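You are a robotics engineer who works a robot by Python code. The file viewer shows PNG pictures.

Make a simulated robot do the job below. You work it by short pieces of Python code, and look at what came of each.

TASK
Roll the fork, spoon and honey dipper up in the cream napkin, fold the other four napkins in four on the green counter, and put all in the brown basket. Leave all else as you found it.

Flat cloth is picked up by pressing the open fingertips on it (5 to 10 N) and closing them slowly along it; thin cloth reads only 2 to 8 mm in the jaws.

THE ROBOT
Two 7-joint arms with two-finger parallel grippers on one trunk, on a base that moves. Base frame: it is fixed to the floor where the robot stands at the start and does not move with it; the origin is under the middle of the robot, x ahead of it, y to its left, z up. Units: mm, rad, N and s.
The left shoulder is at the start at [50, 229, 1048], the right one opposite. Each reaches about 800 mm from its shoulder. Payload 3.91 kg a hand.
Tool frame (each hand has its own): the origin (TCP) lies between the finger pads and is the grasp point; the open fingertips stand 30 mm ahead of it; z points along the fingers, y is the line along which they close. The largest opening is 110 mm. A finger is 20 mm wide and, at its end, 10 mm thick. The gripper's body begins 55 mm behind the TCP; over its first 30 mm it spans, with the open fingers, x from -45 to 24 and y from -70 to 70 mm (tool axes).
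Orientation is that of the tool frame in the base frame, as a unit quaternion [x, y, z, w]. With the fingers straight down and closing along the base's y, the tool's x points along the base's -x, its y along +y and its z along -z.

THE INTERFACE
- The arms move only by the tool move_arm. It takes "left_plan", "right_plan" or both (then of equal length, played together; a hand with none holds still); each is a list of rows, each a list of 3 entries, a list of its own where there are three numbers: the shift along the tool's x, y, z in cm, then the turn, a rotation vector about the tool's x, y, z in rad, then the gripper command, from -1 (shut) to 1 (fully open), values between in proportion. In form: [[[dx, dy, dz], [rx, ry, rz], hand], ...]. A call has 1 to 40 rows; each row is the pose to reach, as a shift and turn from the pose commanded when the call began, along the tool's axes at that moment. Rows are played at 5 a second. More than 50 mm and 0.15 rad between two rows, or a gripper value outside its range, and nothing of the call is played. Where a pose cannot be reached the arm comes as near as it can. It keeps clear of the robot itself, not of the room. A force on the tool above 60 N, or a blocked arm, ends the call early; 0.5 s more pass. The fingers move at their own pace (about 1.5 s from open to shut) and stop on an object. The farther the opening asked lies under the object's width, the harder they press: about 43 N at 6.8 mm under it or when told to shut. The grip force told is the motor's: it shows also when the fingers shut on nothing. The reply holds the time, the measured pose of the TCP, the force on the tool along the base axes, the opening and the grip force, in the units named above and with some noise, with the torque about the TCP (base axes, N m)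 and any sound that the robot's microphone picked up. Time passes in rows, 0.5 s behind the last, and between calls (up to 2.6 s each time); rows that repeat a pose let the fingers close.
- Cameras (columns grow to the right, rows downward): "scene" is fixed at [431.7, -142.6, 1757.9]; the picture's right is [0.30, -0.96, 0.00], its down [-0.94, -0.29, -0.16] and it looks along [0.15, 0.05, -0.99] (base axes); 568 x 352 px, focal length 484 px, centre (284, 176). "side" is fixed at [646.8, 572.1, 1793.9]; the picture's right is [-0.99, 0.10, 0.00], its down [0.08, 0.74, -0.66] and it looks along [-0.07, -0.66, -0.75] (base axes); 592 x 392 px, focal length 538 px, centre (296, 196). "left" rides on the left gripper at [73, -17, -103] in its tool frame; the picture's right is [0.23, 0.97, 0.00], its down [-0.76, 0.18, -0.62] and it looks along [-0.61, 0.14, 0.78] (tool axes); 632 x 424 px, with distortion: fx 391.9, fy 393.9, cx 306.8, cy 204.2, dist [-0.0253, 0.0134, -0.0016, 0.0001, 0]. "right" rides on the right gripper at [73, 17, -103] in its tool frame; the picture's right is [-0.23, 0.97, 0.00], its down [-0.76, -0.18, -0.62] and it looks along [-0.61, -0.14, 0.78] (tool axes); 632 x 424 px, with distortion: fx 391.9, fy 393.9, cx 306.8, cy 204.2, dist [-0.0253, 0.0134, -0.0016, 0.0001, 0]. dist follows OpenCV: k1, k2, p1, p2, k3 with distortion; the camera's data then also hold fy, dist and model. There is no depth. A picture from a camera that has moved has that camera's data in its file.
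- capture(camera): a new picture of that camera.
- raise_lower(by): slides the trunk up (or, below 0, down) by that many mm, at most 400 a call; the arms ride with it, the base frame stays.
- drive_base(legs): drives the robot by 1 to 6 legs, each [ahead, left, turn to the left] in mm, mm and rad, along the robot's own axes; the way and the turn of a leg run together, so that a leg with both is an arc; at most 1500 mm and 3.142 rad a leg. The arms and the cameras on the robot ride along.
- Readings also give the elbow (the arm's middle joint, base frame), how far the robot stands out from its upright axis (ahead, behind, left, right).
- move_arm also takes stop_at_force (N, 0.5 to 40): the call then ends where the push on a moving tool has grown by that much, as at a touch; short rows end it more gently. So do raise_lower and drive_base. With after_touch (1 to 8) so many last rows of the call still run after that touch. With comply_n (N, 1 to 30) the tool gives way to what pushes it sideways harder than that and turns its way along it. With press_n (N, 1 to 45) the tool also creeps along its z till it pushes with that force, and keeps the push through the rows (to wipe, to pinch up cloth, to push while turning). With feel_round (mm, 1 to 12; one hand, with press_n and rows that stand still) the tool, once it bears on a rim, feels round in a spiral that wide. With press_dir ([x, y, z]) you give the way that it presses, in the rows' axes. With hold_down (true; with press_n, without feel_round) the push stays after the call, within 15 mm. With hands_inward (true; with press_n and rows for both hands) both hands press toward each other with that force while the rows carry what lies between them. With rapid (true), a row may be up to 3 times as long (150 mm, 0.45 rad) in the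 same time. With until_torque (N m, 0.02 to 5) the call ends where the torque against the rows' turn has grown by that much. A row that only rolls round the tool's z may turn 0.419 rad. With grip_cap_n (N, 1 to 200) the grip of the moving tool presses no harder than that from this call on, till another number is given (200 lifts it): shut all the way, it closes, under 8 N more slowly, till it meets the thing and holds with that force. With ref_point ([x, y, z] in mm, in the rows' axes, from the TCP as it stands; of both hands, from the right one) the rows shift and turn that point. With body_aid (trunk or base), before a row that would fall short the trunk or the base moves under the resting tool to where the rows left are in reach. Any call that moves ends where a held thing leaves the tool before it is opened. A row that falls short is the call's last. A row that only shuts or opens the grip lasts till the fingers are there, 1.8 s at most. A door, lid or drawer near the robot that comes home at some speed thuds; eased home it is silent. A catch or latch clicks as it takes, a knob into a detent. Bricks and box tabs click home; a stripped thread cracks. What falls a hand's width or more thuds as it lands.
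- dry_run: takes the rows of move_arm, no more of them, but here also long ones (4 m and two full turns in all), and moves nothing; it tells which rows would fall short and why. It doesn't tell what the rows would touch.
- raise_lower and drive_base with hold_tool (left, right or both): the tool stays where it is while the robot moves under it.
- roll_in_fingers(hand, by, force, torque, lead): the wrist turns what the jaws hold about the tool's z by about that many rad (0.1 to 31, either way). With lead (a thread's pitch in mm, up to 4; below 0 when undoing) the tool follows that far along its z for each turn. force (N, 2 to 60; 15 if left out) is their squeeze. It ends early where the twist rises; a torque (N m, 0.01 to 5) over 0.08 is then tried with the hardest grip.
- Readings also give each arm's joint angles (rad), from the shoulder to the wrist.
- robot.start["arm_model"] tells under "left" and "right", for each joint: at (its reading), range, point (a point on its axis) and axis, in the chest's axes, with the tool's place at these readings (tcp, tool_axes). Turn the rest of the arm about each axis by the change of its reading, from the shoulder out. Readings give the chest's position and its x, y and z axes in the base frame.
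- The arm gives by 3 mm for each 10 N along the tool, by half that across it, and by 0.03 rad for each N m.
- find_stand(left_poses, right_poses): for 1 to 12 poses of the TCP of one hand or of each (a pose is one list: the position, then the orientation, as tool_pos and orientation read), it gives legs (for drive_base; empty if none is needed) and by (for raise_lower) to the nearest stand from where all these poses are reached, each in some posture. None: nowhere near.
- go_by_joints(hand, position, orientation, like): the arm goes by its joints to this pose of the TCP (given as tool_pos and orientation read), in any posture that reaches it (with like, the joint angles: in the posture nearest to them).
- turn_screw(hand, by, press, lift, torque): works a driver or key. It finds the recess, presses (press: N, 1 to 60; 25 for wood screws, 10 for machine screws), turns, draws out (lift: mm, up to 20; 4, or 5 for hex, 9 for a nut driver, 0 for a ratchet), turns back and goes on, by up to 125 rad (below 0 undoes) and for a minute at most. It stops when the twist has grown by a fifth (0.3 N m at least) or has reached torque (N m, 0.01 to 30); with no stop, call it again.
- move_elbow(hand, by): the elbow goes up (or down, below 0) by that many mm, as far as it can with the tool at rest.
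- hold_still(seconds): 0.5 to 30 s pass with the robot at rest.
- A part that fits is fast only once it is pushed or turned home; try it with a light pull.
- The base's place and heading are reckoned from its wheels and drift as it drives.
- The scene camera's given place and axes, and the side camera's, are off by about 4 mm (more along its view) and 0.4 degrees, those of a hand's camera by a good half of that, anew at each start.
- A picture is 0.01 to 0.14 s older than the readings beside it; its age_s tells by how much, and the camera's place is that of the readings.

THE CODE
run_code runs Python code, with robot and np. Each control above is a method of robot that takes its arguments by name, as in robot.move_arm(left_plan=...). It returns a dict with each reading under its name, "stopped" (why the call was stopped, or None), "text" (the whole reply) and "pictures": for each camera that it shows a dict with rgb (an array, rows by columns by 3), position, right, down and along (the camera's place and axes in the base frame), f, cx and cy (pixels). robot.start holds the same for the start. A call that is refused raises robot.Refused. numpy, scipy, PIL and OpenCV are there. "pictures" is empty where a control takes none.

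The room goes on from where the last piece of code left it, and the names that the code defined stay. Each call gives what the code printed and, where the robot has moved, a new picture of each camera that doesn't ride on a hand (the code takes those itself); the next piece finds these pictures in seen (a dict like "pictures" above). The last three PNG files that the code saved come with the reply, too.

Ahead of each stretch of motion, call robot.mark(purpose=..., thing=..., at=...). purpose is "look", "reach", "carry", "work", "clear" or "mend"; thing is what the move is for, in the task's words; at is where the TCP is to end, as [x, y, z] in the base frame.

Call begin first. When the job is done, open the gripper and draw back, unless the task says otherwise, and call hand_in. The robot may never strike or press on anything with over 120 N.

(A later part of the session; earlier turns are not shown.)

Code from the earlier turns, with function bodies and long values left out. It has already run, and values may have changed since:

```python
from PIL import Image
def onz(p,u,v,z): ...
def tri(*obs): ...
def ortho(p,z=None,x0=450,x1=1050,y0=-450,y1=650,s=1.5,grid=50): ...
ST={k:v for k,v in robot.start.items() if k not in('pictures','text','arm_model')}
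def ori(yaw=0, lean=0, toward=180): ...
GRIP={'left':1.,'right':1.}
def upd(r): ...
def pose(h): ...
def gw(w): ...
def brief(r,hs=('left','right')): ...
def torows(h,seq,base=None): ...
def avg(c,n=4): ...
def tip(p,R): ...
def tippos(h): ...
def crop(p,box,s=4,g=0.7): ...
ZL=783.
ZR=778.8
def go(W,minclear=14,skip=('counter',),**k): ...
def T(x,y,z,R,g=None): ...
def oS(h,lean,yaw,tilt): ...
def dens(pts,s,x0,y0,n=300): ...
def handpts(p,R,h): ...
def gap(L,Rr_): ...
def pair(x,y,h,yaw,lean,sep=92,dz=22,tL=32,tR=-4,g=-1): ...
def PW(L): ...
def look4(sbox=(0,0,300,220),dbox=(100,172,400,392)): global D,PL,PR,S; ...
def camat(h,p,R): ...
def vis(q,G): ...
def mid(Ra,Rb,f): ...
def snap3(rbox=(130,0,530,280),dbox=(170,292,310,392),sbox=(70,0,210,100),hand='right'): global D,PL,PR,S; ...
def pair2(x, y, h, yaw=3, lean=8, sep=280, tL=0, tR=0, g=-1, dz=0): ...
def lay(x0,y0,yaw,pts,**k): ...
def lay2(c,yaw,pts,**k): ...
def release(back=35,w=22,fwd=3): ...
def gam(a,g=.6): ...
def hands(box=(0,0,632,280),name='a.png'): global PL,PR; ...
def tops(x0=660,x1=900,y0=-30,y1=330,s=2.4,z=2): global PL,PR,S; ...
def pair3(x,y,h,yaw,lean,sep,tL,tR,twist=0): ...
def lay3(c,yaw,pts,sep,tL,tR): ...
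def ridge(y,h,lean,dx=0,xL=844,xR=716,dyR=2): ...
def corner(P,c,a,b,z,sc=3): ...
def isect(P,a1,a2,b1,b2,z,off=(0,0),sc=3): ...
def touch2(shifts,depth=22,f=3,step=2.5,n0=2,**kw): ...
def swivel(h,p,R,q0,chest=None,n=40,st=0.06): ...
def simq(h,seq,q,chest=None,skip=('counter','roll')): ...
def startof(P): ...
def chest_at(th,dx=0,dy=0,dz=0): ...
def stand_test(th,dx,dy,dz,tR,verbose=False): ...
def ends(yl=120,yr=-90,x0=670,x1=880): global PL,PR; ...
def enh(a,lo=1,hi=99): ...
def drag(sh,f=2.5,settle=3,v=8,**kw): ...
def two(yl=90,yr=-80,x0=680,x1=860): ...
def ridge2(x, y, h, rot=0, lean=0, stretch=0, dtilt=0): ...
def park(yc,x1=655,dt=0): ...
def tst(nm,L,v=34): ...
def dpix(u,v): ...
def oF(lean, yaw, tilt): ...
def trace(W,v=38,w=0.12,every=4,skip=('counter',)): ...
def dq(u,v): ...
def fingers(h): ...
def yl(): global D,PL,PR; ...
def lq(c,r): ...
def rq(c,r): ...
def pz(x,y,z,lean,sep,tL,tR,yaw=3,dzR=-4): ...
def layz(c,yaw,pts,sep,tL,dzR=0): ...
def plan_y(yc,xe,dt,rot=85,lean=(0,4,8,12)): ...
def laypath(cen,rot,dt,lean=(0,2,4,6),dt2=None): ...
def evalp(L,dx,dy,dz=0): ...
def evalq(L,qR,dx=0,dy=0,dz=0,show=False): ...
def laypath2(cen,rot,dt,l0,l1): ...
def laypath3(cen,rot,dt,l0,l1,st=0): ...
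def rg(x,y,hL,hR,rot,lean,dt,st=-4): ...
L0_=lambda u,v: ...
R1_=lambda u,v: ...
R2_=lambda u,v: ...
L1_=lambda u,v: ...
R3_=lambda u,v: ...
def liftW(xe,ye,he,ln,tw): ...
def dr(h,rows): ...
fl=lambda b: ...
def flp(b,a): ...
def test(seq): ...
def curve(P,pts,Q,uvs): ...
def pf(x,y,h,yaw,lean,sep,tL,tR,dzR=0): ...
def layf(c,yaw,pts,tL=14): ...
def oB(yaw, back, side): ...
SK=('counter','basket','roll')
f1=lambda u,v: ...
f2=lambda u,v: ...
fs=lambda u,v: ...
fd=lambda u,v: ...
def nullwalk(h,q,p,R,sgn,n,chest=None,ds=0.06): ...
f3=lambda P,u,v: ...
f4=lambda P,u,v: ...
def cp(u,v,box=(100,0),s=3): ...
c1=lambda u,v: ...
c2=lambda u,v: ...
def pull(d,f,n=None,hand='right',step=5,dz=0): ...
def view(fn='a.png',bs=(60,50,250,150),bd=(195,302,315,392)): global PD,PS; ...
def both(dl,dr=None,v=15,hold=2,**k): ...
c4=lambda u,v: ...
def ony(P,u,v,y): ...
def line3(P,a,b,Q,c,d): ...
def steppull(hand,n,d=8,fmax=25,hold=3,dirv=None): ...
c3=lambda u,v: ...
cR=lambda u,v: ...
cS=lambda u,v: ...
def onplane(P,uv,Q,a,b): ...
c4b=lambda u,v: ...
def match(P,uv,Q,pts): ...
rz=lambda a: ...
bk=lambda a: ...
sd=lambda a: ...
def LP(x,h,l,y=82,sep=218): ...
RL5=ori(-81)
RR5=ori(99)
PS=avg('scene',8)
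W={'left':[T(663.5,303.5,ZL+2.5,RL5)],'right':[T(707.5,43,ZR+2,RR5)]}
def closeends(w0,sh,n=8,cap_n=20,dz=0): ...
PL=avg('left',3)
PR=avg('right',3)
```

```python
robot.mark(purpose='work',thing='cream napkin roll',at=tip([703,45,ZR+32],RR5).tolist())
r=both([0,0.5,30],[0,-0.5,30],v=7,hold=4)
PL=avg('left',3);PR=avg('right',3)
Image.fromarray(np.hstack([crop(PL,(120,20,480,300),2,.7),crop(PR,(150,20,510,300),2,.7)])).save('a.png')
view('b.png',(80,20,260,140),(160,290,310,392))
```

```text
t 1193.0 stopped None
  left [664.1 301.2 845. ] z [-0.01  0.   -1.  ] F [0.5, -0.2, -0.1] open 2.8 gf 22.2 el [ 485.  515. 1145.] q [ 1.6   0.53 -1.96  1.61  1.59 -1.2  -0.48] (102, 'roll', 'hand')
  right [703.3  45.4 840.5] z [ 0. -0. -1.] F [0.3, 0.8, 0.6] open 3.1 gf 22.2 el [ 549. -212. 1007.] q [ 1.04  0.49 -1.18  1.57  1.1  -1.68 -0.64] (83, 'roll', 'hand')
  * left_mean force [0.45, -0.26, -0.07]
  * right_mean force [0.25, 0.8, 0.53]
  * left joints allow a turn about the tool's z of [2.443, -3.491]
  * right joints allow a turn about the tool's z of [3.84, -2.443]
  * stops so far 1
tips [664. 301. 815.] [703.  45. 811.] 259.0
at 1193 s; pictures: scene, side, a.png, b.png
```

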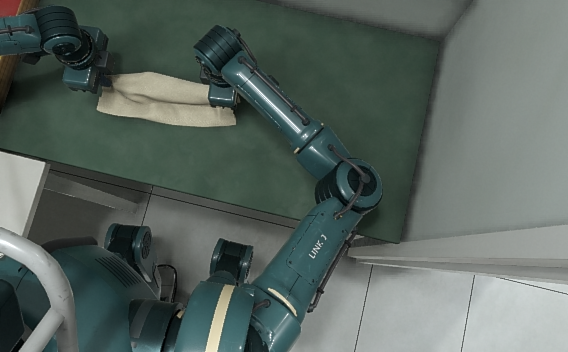

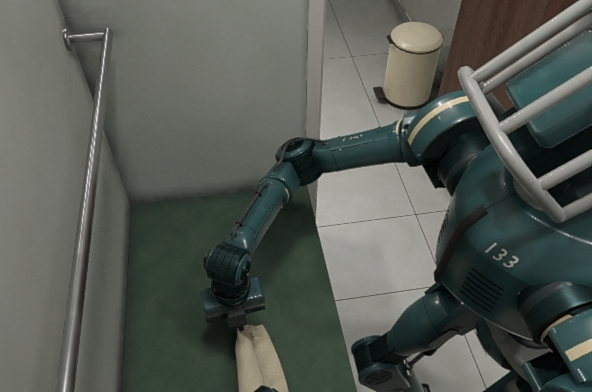

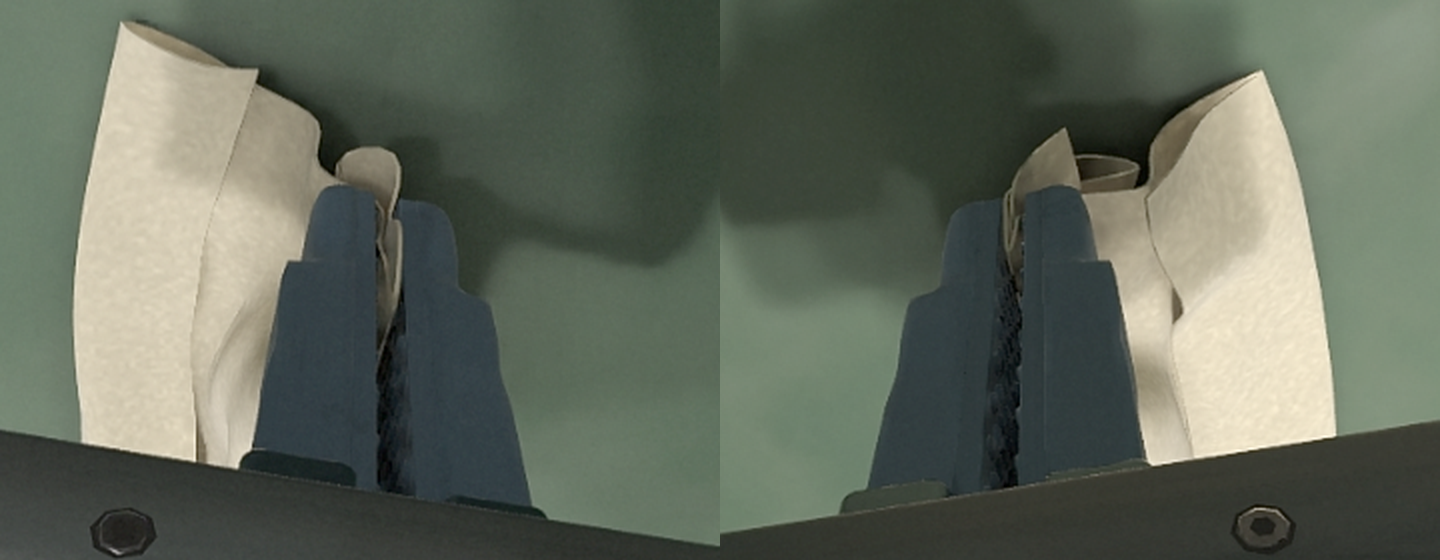

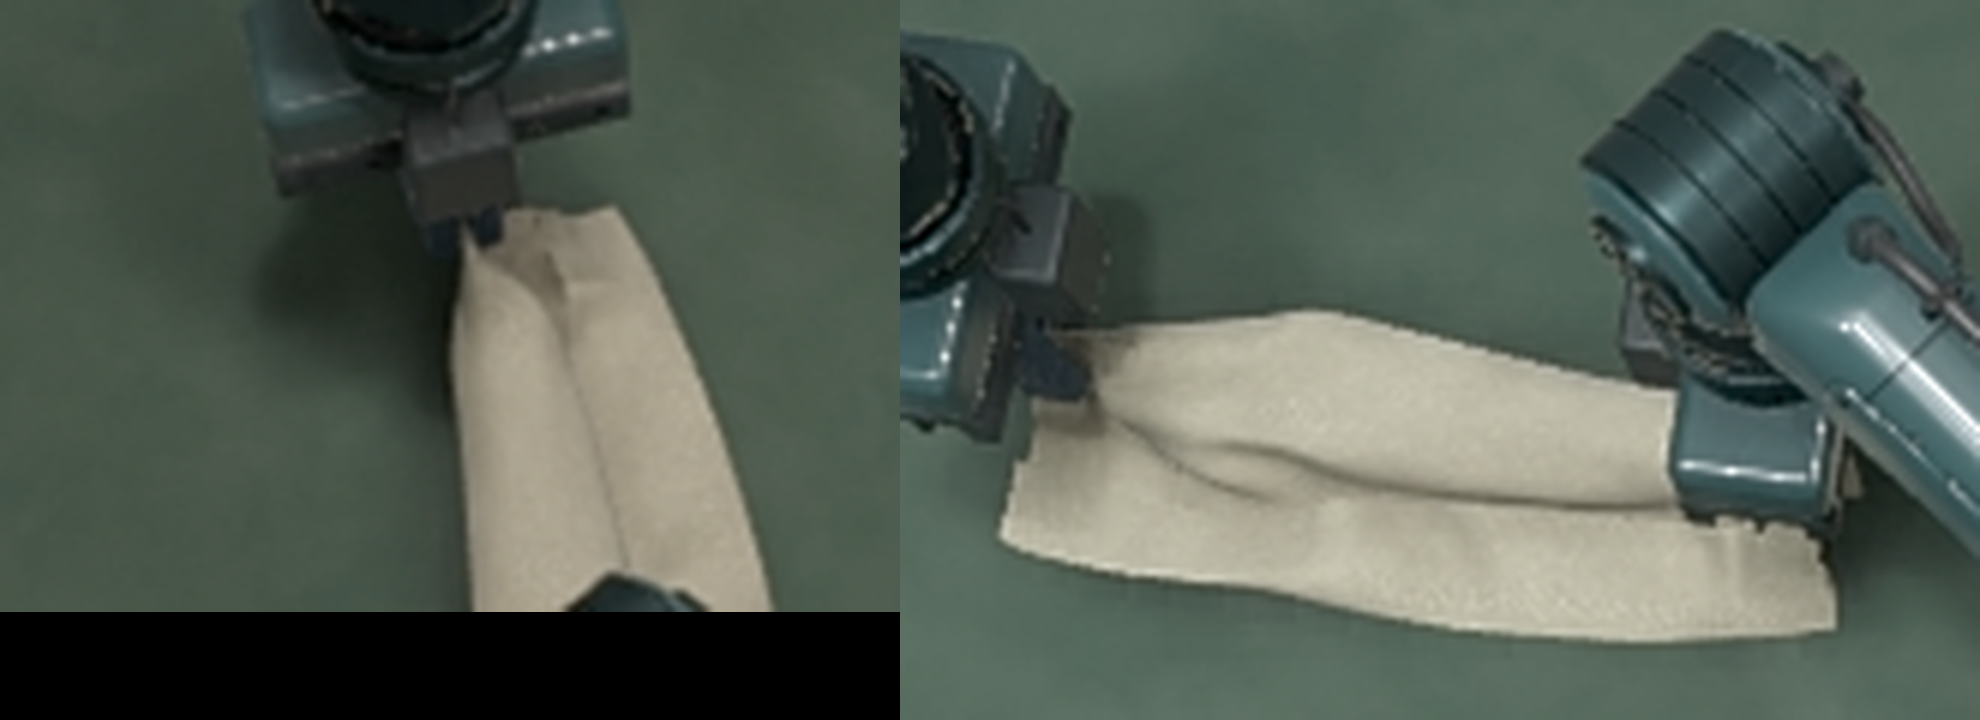

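```python
robot.mark(purpose='work',thing='cream napkin roll',at=tip([695,45,ZR+112],RR5).tolist())
W={'left':[T(656,302,ZL+112,RL5)],'right':[T(696,44,ZR+112,RR5)]}
trace(W,v=12,skip=SK,every=5)
r=go(W,v=12,skip=SK,hold=4)
PL=avg('left',3);PR=avg('right',3)
Image.fromarray(np.hstack([crop(PL,(120,0,480,300),2,.7),crop(PR,(150,0,510,300),2,.7)])).save('a.png')
view('b.png',(70,10,260,130),(160,280,310,392))
```

```text
left 4 0 [ 1.69  0.57 -1.93  1.68  1.64 -1.28 -0.46] [ 478.  524. 1169.] (185, 'back', 'hand')
    left 8 0 [ 1.75  0.59 -1.9   1.72  1.69 -1.33 -0.46] [ 472.  529. 1185.] (189, 'back', 'hand')
  worst (178, 'white', 'hand', 0)
    right 4 0 [ 1.1   0.5  -1.14  1.63  1.17 -1.78 -0.6 ] [ 556. -214. 1025.] (83, 'part', 'upper')
    right 8 0 [ 1.15  0.5  -1.1   1.67  1.22 -1.84 -0.57] [ 561. -214. 1037.] (83, 'part', 'upper')
  worst (83, 'part', 'upper', 4)
every row is in reach
gap 166.9
t 1195.9 stopped None
  left [655.8 302.  925. ] z [ 0.01 -0.01 -1.  ] F [0.3, -0.4, -0.1] open 2.8 gf 21.6 el [ 471.  531. 1185.] q [ 1.74  0.6  -1.9   1.72  1.68 -1.32 -0.45] (176, 'roll', 'hand')
  right [696.   44.4 920.6] z [ 0.  0. -1.] F [0.4, 1.1, 0.5] open 3.1 gf 22.5 el [ 564. -220. 1052.] q [ 1.2   0.52 -1.18  1.67  1.26 -1.79 -0.56] (77, 'part', 'upper')
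  * left_mean force [0.34, -0.53, -0.04]
  * right_mean force [0.37, 1.1, 0.5]
  * left joints allow a turn about the tool's z of [2.443, -3.491]
  * right joints allow a turn about the tool's z of [3.665, -2.443]
  * stops so far 1
at 1196 s; pictures: scene, side, a.png
```

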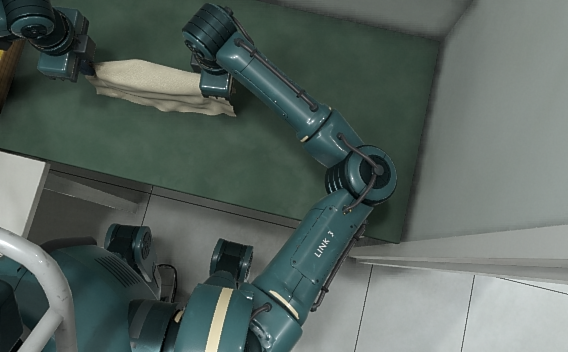

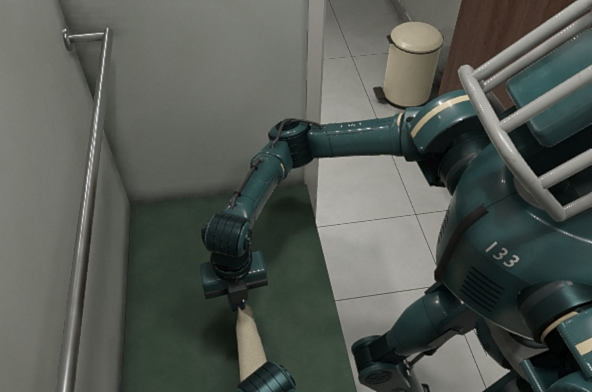

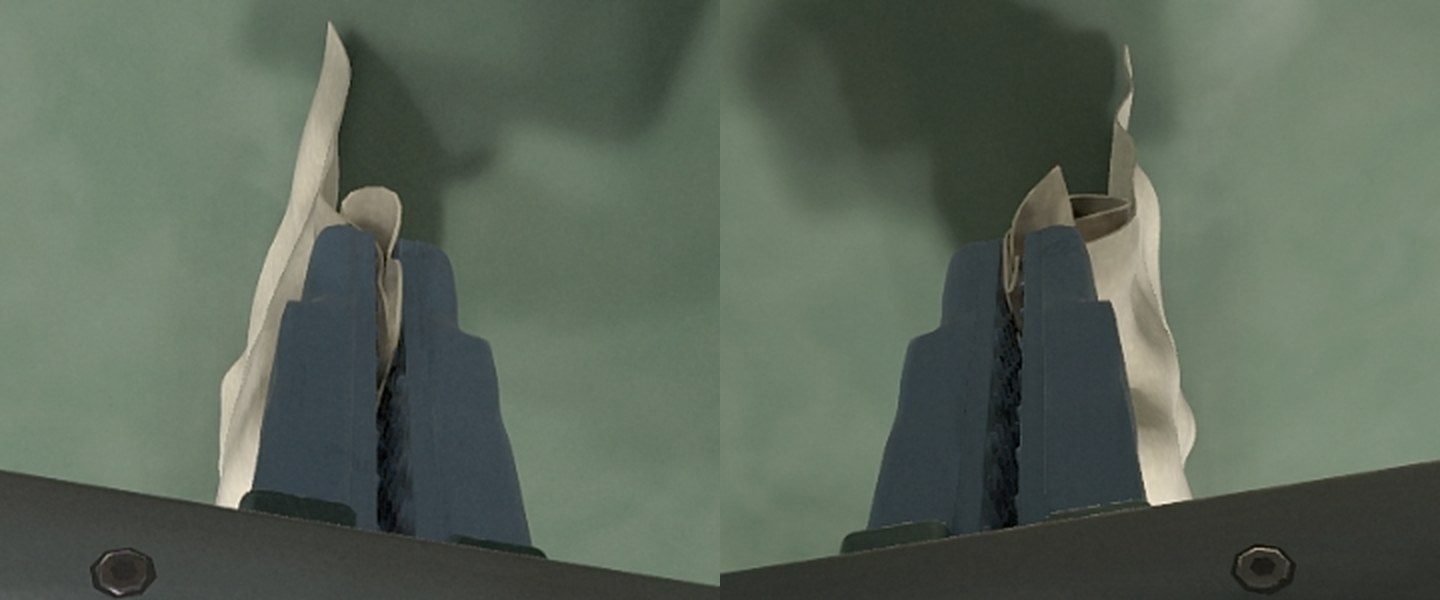

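```python
PS=avg('scene',10);PR=avg('right',6);PL=avg('left',6)
Image.fromarray(crop(PS,(70,40,260,130),8,.75)).save('a.png')
print('L corner px',120+329/2,22/2,'R corner',150+(1127-720)/2,45/2)
for z in (780,790,800,810,820): print(z,onz(PL,120+329/2,11,z+4).round(),onz(PR,150+407/2,22.5,z).round())
```

```text
L corner px 284.5 11.0 R corner 353.5 22.5
780 [636. 317. 784.] [669.  30. 780.]
790 [636. 319. 794.] [670.  27. 790.]
800 [635. 321. 804.] [671.  25. 800.]
810 [635. 323. 814.] [671.  22. 810.]
820 [635. 326. 824.] [672.  19. 820.]
at 1196 s; pictures: a.png
```

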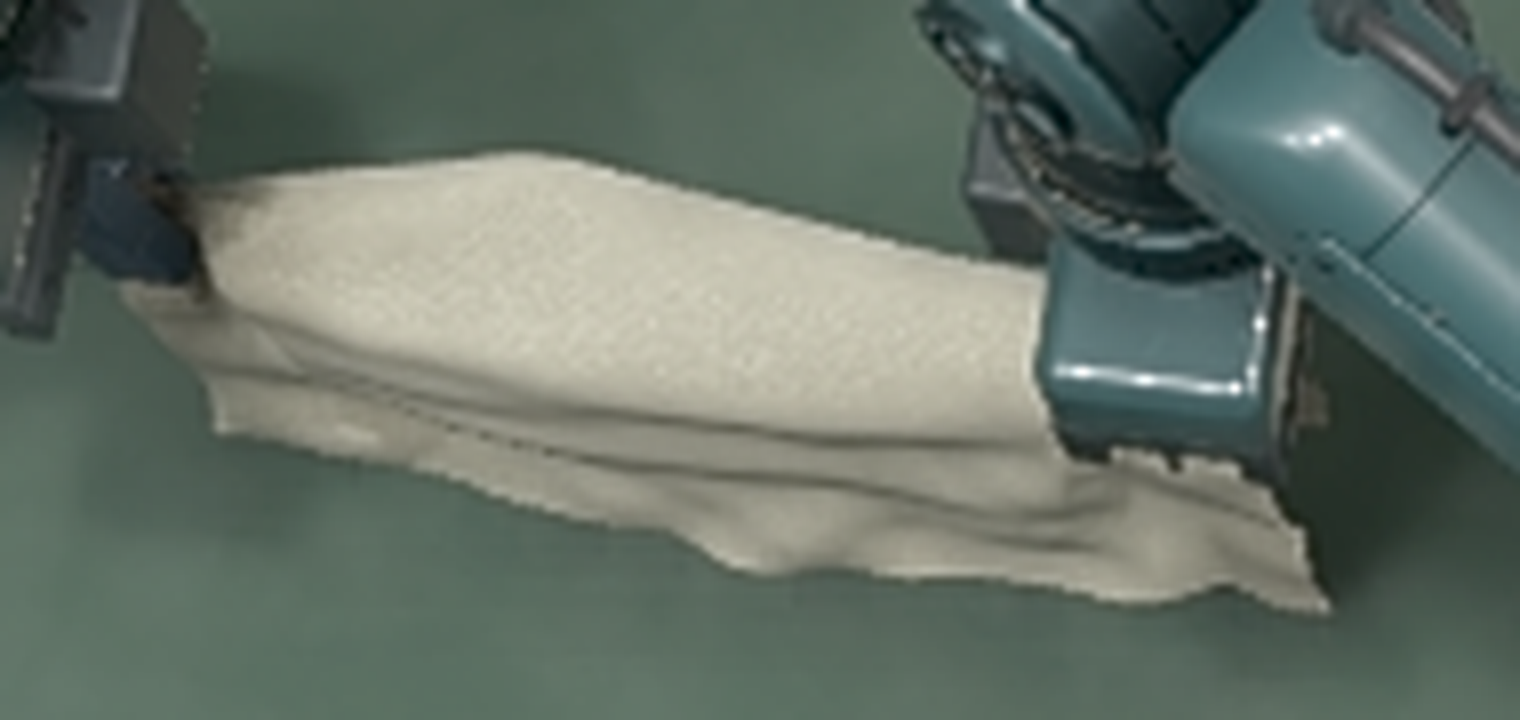

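```python
print(tri((PS,70+217/8-.5,40+432/8-.5),(PL,284.5,11)))
print(tri((PS,70+1333/8-.5,40+610/8-.5),(PR,353.5,22.5)))
for z in (781,800,820): print(z,[onz(PS,70+u/8-.5,40+v/8-.5,z).round()[:2].tolist() for u,v in [(217,432),(400,470),(660,530),(760,572),(900,578),(1150,600),(1333,610)]])
print([onz(PS,70+u/8-.5,40+v/8-.5,905).round()[:2].tolist() for u,v in [(520,152),(480,400),(900,245),(860,435)]])
print(tippos('left').round(),tippos('right').round())
```

```text
(array([631.7, 321.5, 801.5]), [3.9, 3.9])
(array([670.2,  31.5, 788.6]), [4.0, 4.0])
781 [[632.0, 332.0], [637.0, 283.0], [641.0, 212.0], [638.0, 183.0], [648.0, 148.0], [661.0, 83.0], [673.0, 37.0]]
800 [[628.0, 323.0], [633.0, 274.0], [637.0, 205.0], [634.0, 177.0], [644.0, 142.0], [657.0, 79.0], [668.0, 33.0]]
820 [[624.0, 313.0], [628.0, 266.0], [633.0, 198.0], [630.0, 170.0], [639.0, 136.0], [652.0, 74.0], [663.0, 30.0]]
[[691.0, 229.0], [632.0, 217.0], [696.0, 137.0], [650.0, 131.0]]
[656. 302. 895.] [696.  44. 891.]
at 1196 s; pictures: none, as the robot has not moved
```

```python
RL=ori(-90);RR=ori(90)
d=np.linalg.norm(tippos('left')-tippos('right'));print(d)
yl,yr=358.5,97.5
robot.mark(purpose='work',thing='cream napkin roll',at=tip([600,yr,ZR+8],RR).tolist())
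W={'left':[T(712,yl,ZL+122,RL),T(696,yl,ZL+104,RL),T(664,yl,ZL+76,RL)],
   'right':[T(712,yr,ZR+122,RR),T(696,yr,ZR+104,RR),T(664,yr,ZR+76,RR)]}
trace(W,v=[12,9,9],skip=SK,every=5)
r=go(W,v=[12,9,9],skip=SK,hold=1)
PL=avg('left',3);PR=avg('right',3)
Image.fromarray(np.hstack([crop(PL,(120,0,480,300),2,.7),crop(PR,(150,0,510,300),2,.7)])).save('a.png')
view('b.png',(40,10,230,130),(160,280,310,392))
```

```text
260.5794356039058
    left 4 0 [ 1.73  0.6  -1.88  1.48  1.72 -1.36 -0.79] [ 472.  531. 1182.] (140, 'back', 'hand')
    left 9 0 [ 1.71  0.63 -1.89  1.52  1.7  -1.34 -0.84] [ 466.  539. 1175.] (147, 'back', 'hand')
    left 14 0 [ 1.68  0.69 -1.93  1.65  1.63 -1.28 -0.76] [ 454.  553. 1166.] (178, 'back', 'hand')
    left 15 0 [ 1.68  0.7  -1.93  1.66  1.63 -1.27 -0.75] [ 453.  554. 1166.] (180, 'back', 'hand')
  worst (133, 'back', 'hand', 6)
    right 4 0 [ 1.24  0.37 -1.19  1.51  1.24 -1.8  -0.46] [ 579. -173. 1058.] (123, 'part', 'upper')
    right 9 0 [ 1.21  0.36 -1.2   1.55  1.22 -1.79 -0.36] [ 576. -171. 1047.] (125, 'part', 'upper')
    right 14 0 [ 1.14  0.39 -1.23  1.66  1.18 -1.76 -0.28] [ 566. -182. 1028.] (115, 'part', 'upper')
    right 15 0 [ 1.13  0.4  -1.23  1.67  1.18 -1.76 -0.28] [ 566. -183. 1027.] (114, 'part', 'upper')
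  worst (84, 'part', 'upper', 0)
every row is in reach
gap 170.1
t 1199.6 stopped None
  left [663.9 358.9 889.1] z [-0.  0. -1.] F [0.3, -0.5, 0.2] open 2.8 gf 22.8 el [ 454.  553. 1169.] q [ 1.69  0.69 -1.95  1.66  1.64 -1.27 -0.76] (122, 'basket', 'hand')
  right [663.9  96.9 884.9] z [-0. -0. -1.] F [0.5, 1.5, 0.6] open 3.1 gf 22.5 el [ 565. -182. 1026.] q [ 1.13  0.39 -1.23  1.67  1.18 -1.76 -0.28] (115, 'part', 'upper')
  * left joints allow a turn about the tool's z of [2.094, -3.665]
  * right joints allow a turn about the tool's z of [3.316, -2.793]
  * stops so far 1
at 1200 s; pictures: scene, side, a.png
```

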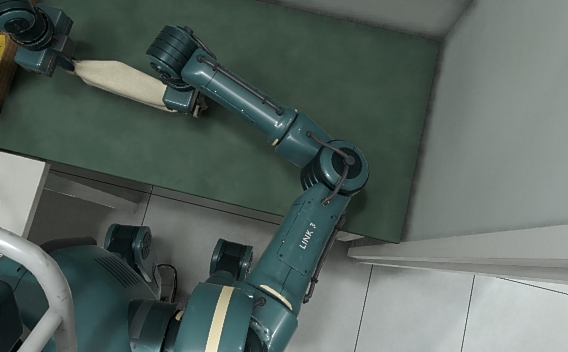

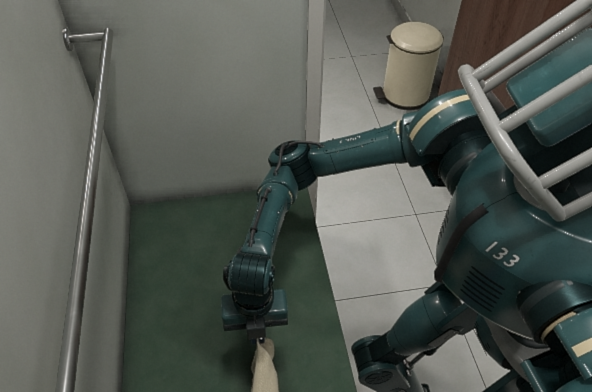

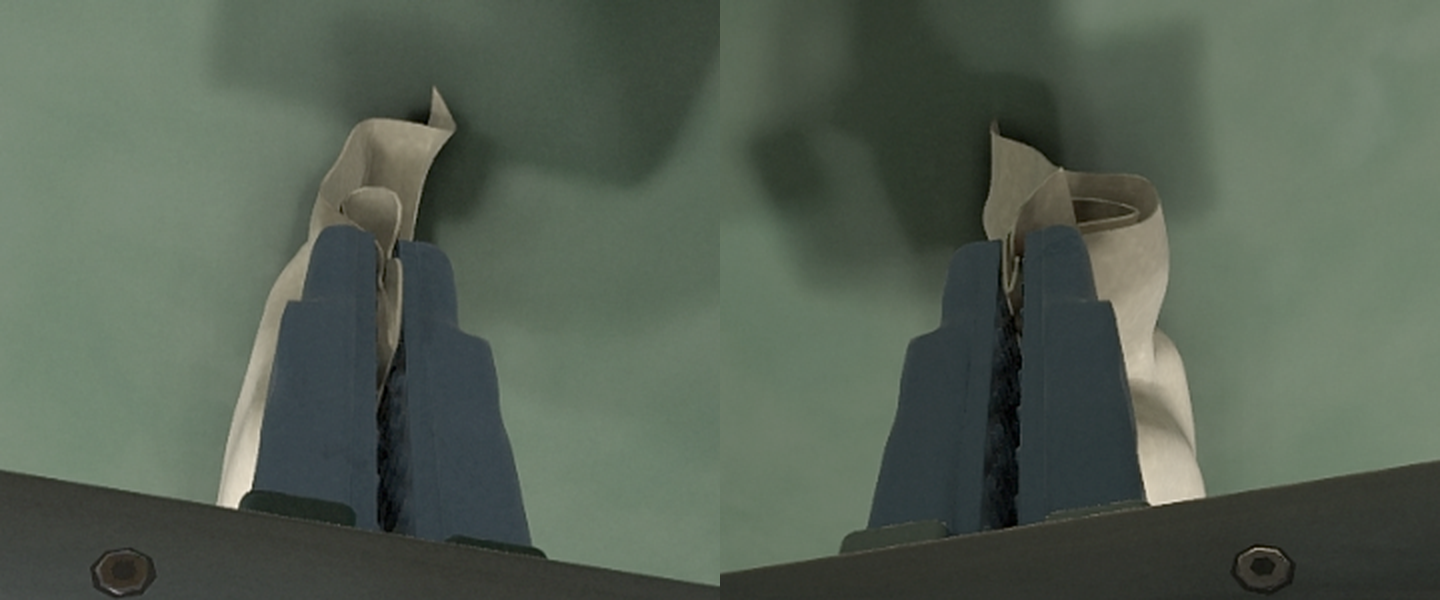

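```python
print(tippos('left').round(),tippos('right').round(),ST['clock'])
robot.mark(purpose='work',thing='cream napkin roll',at=tip([590,yr,ZR+8],RR).tolist())
W={'left':[T(628,yl,ZL+44,RL),T(600,yl-0.5,ZL+19,RL),T(590,yl-1,ZL+9,RL)],
   'right':[T(628,yr,ZR+44,RR),T(600,yr+0.5,ZR+19,RR),T(590,yr+1,ZR+9,RR)]}
trace(W,v=[10,9,6],skip=SK,every=5)
r=go(W,v=[10,9,6],skip=SK,hold=3)
PL=avg('left',3);PR=avg('right',3)
Image.fromarray(np.hstack([crop(PL,(120,0,560,300),2,.7),crop(PR,(70,0,510,300),2,.7)])).save('a.png')
view('b.png',(40,30,230,150),(190,300,330,392))
```

```text
[664. 359. 859.] [664.  97. 855.] 1199.6
    left 4 0 [ 1.65  0.75 -1.99  1.79  1.55 -1.2  -0.67] [ 442.  566. 1158.] (155, 'white', 'hand')
    left 9 0 [ 1.61  0.79 -2.04  1.89  1.45 -1.14 -0.58] [ 432.  575. 1147.] (113, 'white', 'hand')
    left 12 0 [ 1.6   0.8  -2.05  1.91  1.42 -1.13 -0.56] [ 431.  576. 1143.] (101, 'white', 'hand')
  worst (101, 'white', 'hand', 12)
    right 4 0 [ 1.05  0.42 -1.27  1.77  1.12 -1.73 -0.2 ] [ 554. -191. 1007.] (107, 'part', 'upper')
    right 9 0 [ 0.98  0.43 -1.32  1.85  1.05 -1.69 -0.13] [ 542. -196.  989.] (102, 'part', 'upper')
    right 12 0 [ 0.96  0.44 -1.33  1.86  1.03 -1.68 -0.11] [ 539. -197.  984.] (102, 'frame', 'upper')
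  worst (102, 'part', 'upper', 9)
every row is in reach
gap 169.1
t 1202.9 stopped None
  left [590.1 357.4 823.1] z [-0.  0. -1.] F [0.7, -0.4, 2.7] open 2.8 gf 22.0 el [ 431.  576. 1143.] q [ 1.59  0.8  -2.05  1.91  1.42 -1.13 -0.56] (74, 'basket', 'hand')
  right [590.   99.6 819.4] z [-0.  0. -1.] F [0.5, 0.7, 4.4] open 3.1 gf 22.1 el [ 539. -195.  985.] q [ 0.96  0.43 -1.32  1.86  1.03 -1.69 -0.11] (61, 'roll', 'hand')
  * left_mean force [0.81, -0.41, 2.63]
  * right_mean force [0.47, 0.68, 4.3]
  * left joints allow a turn about the tool's z of [2.443, -3.491]
  * right joints allow a turn about the tool's z of [3.316, -2.967]
  * stops so far 1
at 1203 s; pictures: scene, side, a.png, b.png
```

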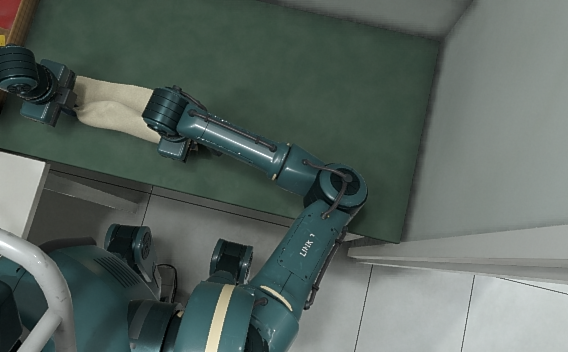

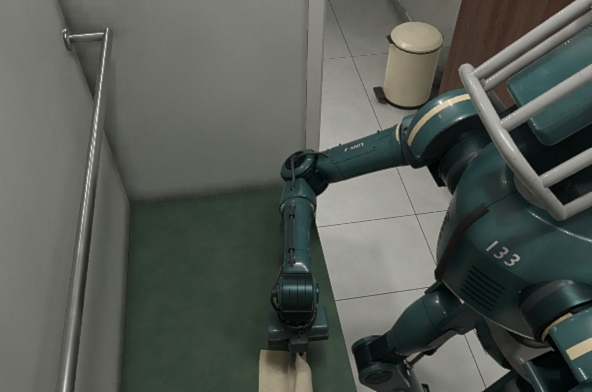

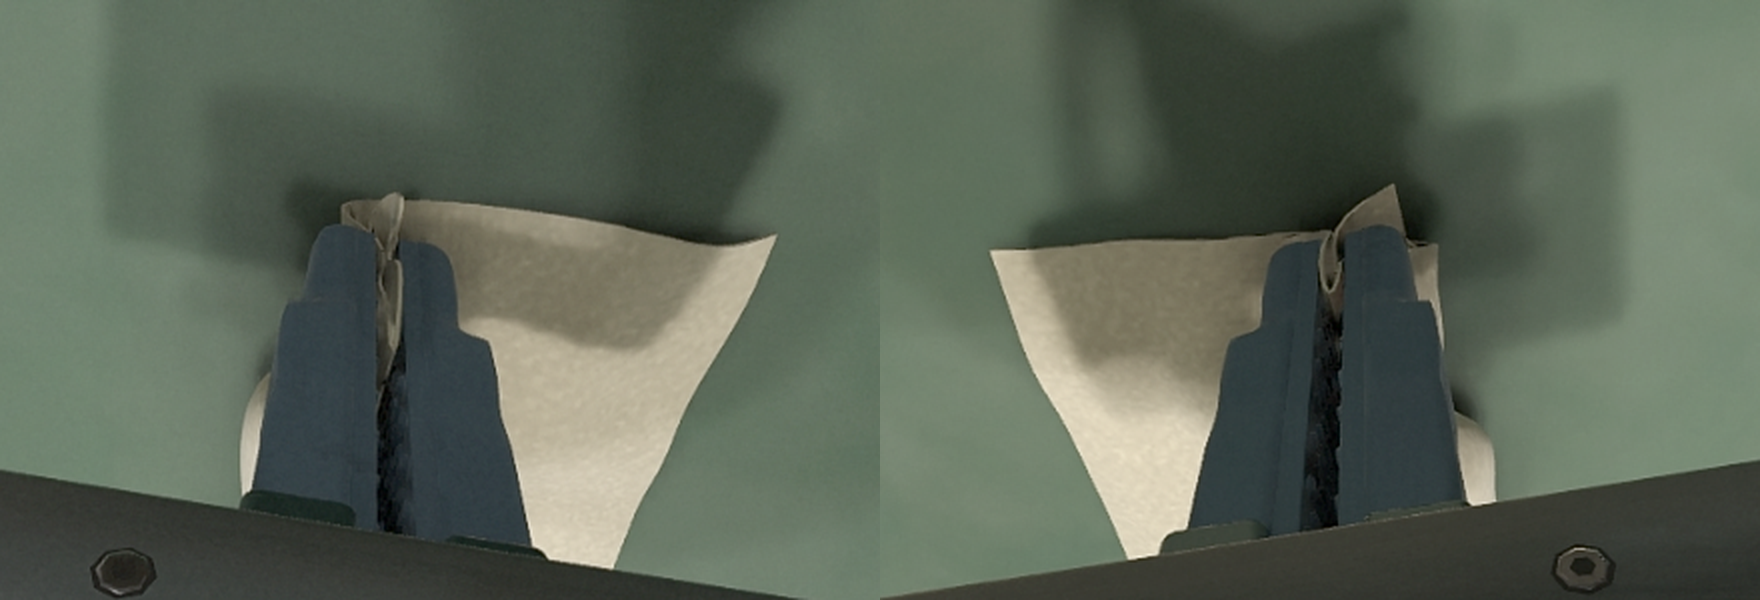

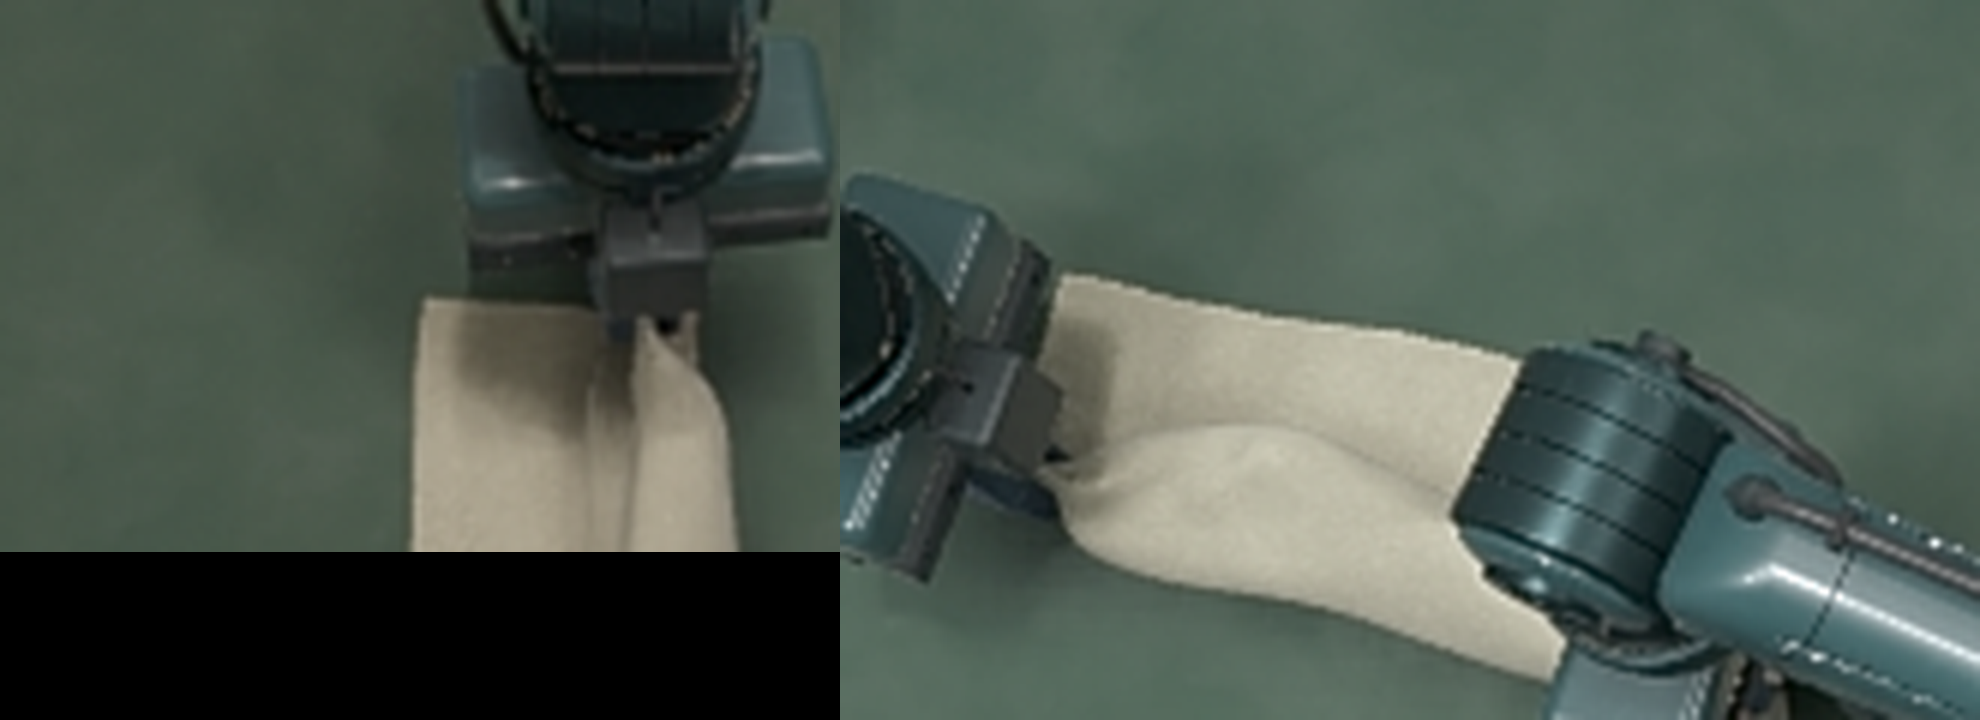

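```python
PS=avg('scene',8)
Image.fromarray(ortho(PS,786,530,730,60,420,4,20)).save('a.png')
for k in ('left','right'): print(k,[(round(j['range'][0],2),round(j['range'][1],2)) for j in (robot.start['arm_model'][k]['joints'] if isinstance(robot.start['arm_model'][k],dict) and 'joints' in robot.start['arm_model'][k] else [])])
for L in (35,45,52):
    W={'left':[T(592,yl-1,ZL+16,ori(-90,L*.3,0)),T(600,yl-1,ZL+20,ori(-90,L,0))],'right':[T(592,yr+1,ZR+16,ori(90,L*.3,0)),T(600,yr+1,ZR+20,ori(90,L,0))]}
    print(L);trace(W,v=8,skip=SK,every=50)
```

```text
left []
right []
35
    left 6 0 [ 1.48  0.47 -1.99  1.21  2.   -1.63 -1.02] [ 495.  497. 1114.] (147, 'back', 'fore')
  worst (110, 'white', 'hand', 0)
    right 6 0 [ 1.    0.27 -1.2   1.26  1.53 -1.88 -0.48] [ 552. -146.  989.] (151, 'part', 'upper')
  worst (105, 'frame', 'upper', 0)
every row is in reach
gap 167.4
45
    left 8 0 [ 1.42  0.35 -2.    0.96  2.08 -1.81 -1.14] [ 509.  464. 1093.] (118, 'back', 'fore')
  worst (109, 'white', 'hand', 0)
    right 8 0 [ 1.01  0.19 -1.19  1.03  1.61 -1.97 -0.58] [ 554. -122.  990.] (133, 'back', 'fore')
  worst (105, 'frame', 'upper', 0)
every row is in reach
gap 167.1
52
    left 9 0 [ 1.36  0.24 -2.02  0.74  2.11 -1.94 -1.23] [ 516.  433. 1074.] (100, 'back', 'fore')
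  worst (100, 'back', 'fore', 9)
    right 9 0 [ 1.07  0.14 -1.32  0.85  1.76 -1.99 -0.67] [ 561. -103. 1003.] (115, 'back', 'fore')
  worst (105, 'frame', 'upper', 0)
every row is in reach
gap 167.0
at 1203 s; pictures: scene, side, a.png
```

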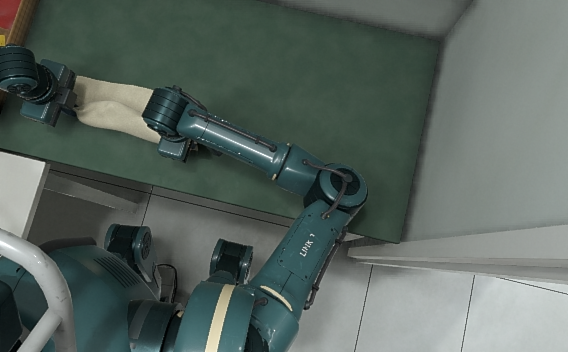

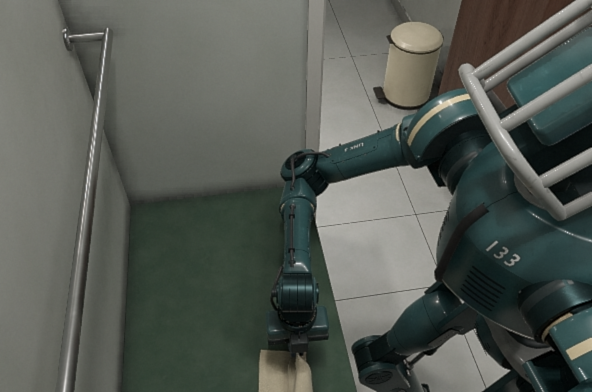

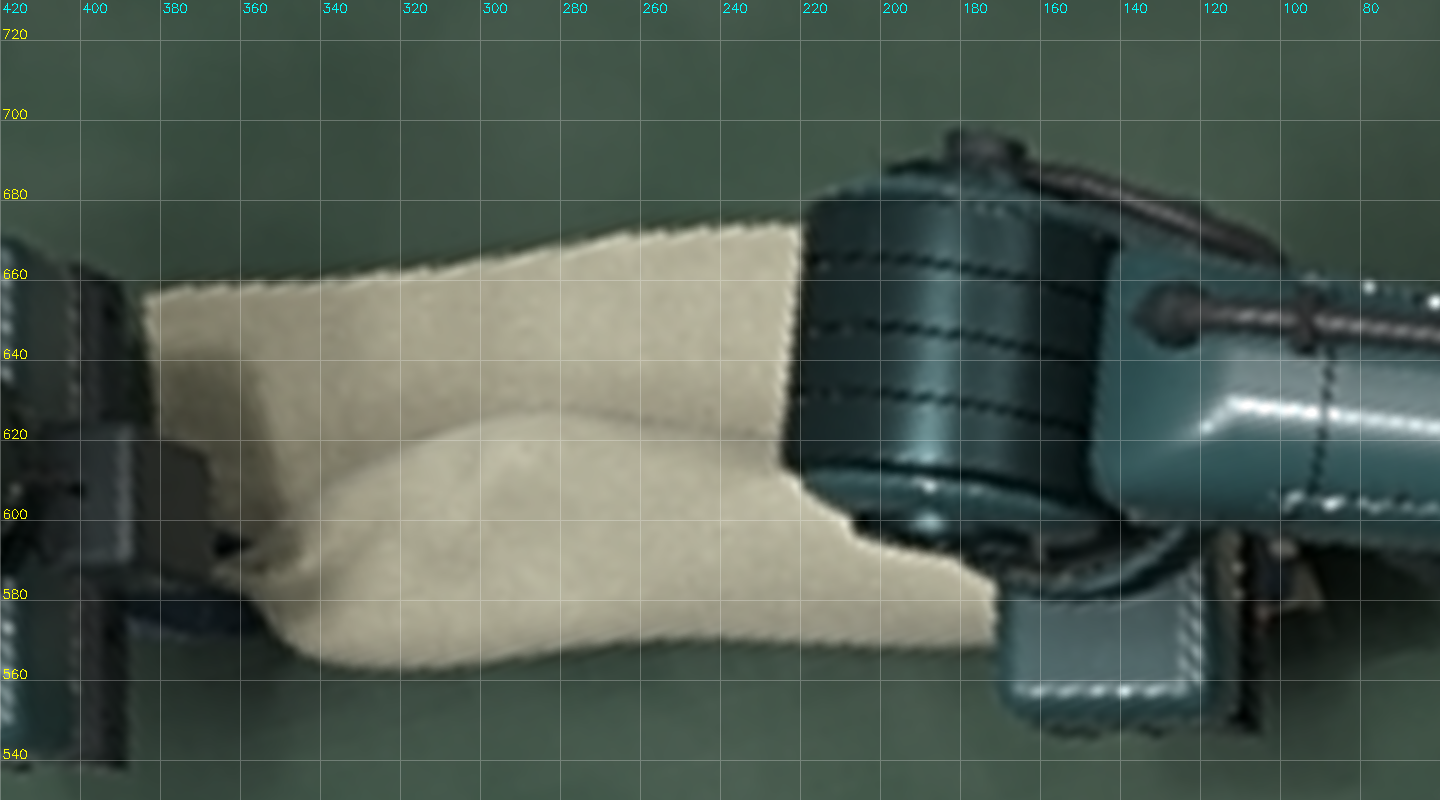

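```python
RL6=ori(-90,48,0);RR6=ori(90,48,0)
robot.mark(purpose='work',thing='cream napkin roll',at=tip([602,yr,ZR+16],RR6).tolist())
W={'left':[T(591,yl-0.5,ZL+17,ori(-90,12,0)),T(595,yl,ZL+22,ori(-90,34,0)),T(603,yl,ZL+17,RL6)],
   'right':[T(591,yr+1,ZR+17,ori(90,12,0)),T(596,yr+0.5,ZR+22,ori(90,34,0)),T(605,yr+0.5,ZR+17,RR6)]}
r=go(W,v=7,w=0.09,skip=SK,hold=3)
PL=avg('left',3);PR=avg('right',3);PS=avg('scene',6);PD=avg('side',4)
Image.fromarray(np.hstack([crop(PL,(120,0,560,300),2,.7),crop(PR,(70,0,510,300),2,.7)])).save('a.png')
Image.fromarray(ortho(PS,786,530,730,60,420,4,20)).save('b.png')
Image.fromarray(crop(PD,(190,300,330,392),6,.8)).save('c.png')
```

```text
t 1205.8 stopped None
  left [624.9 357.8 819.4] z [-0.74 -0.   -0.67] F [0.9, -0.3, 0.6] open 2.8 gf 21.4 el [ 513.  448. 1081.] q [ 1.38  0.29 -2.    0.84  2.08 -1.87 -1.19] (67, 'basket', 'hand')
  right [627.4  97.6 814.7] z [-0.74  0.01 -0.67] F [0.1, -0.7, 1.2] open 3.1 gf 22.1 el [ 565. -115. 1009.] q [ 1.09  0.18 -1.37  0.92  1.78 -1.91 -0.65] (18, 'roll', 'hand')
  * left_mean force [0.76, -0.2, 0.54]
  * right_mean force [0.27, -0.65, 1.23]
  * left joints allow a turn about the tool's z of [1.745, -4.363]
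  * right joints allow a turn about the tool's z of [3.665, -2.269]
  * stops so far 1
at 1206 s; pictures: scene, side, a.png, b.png, c.png
```

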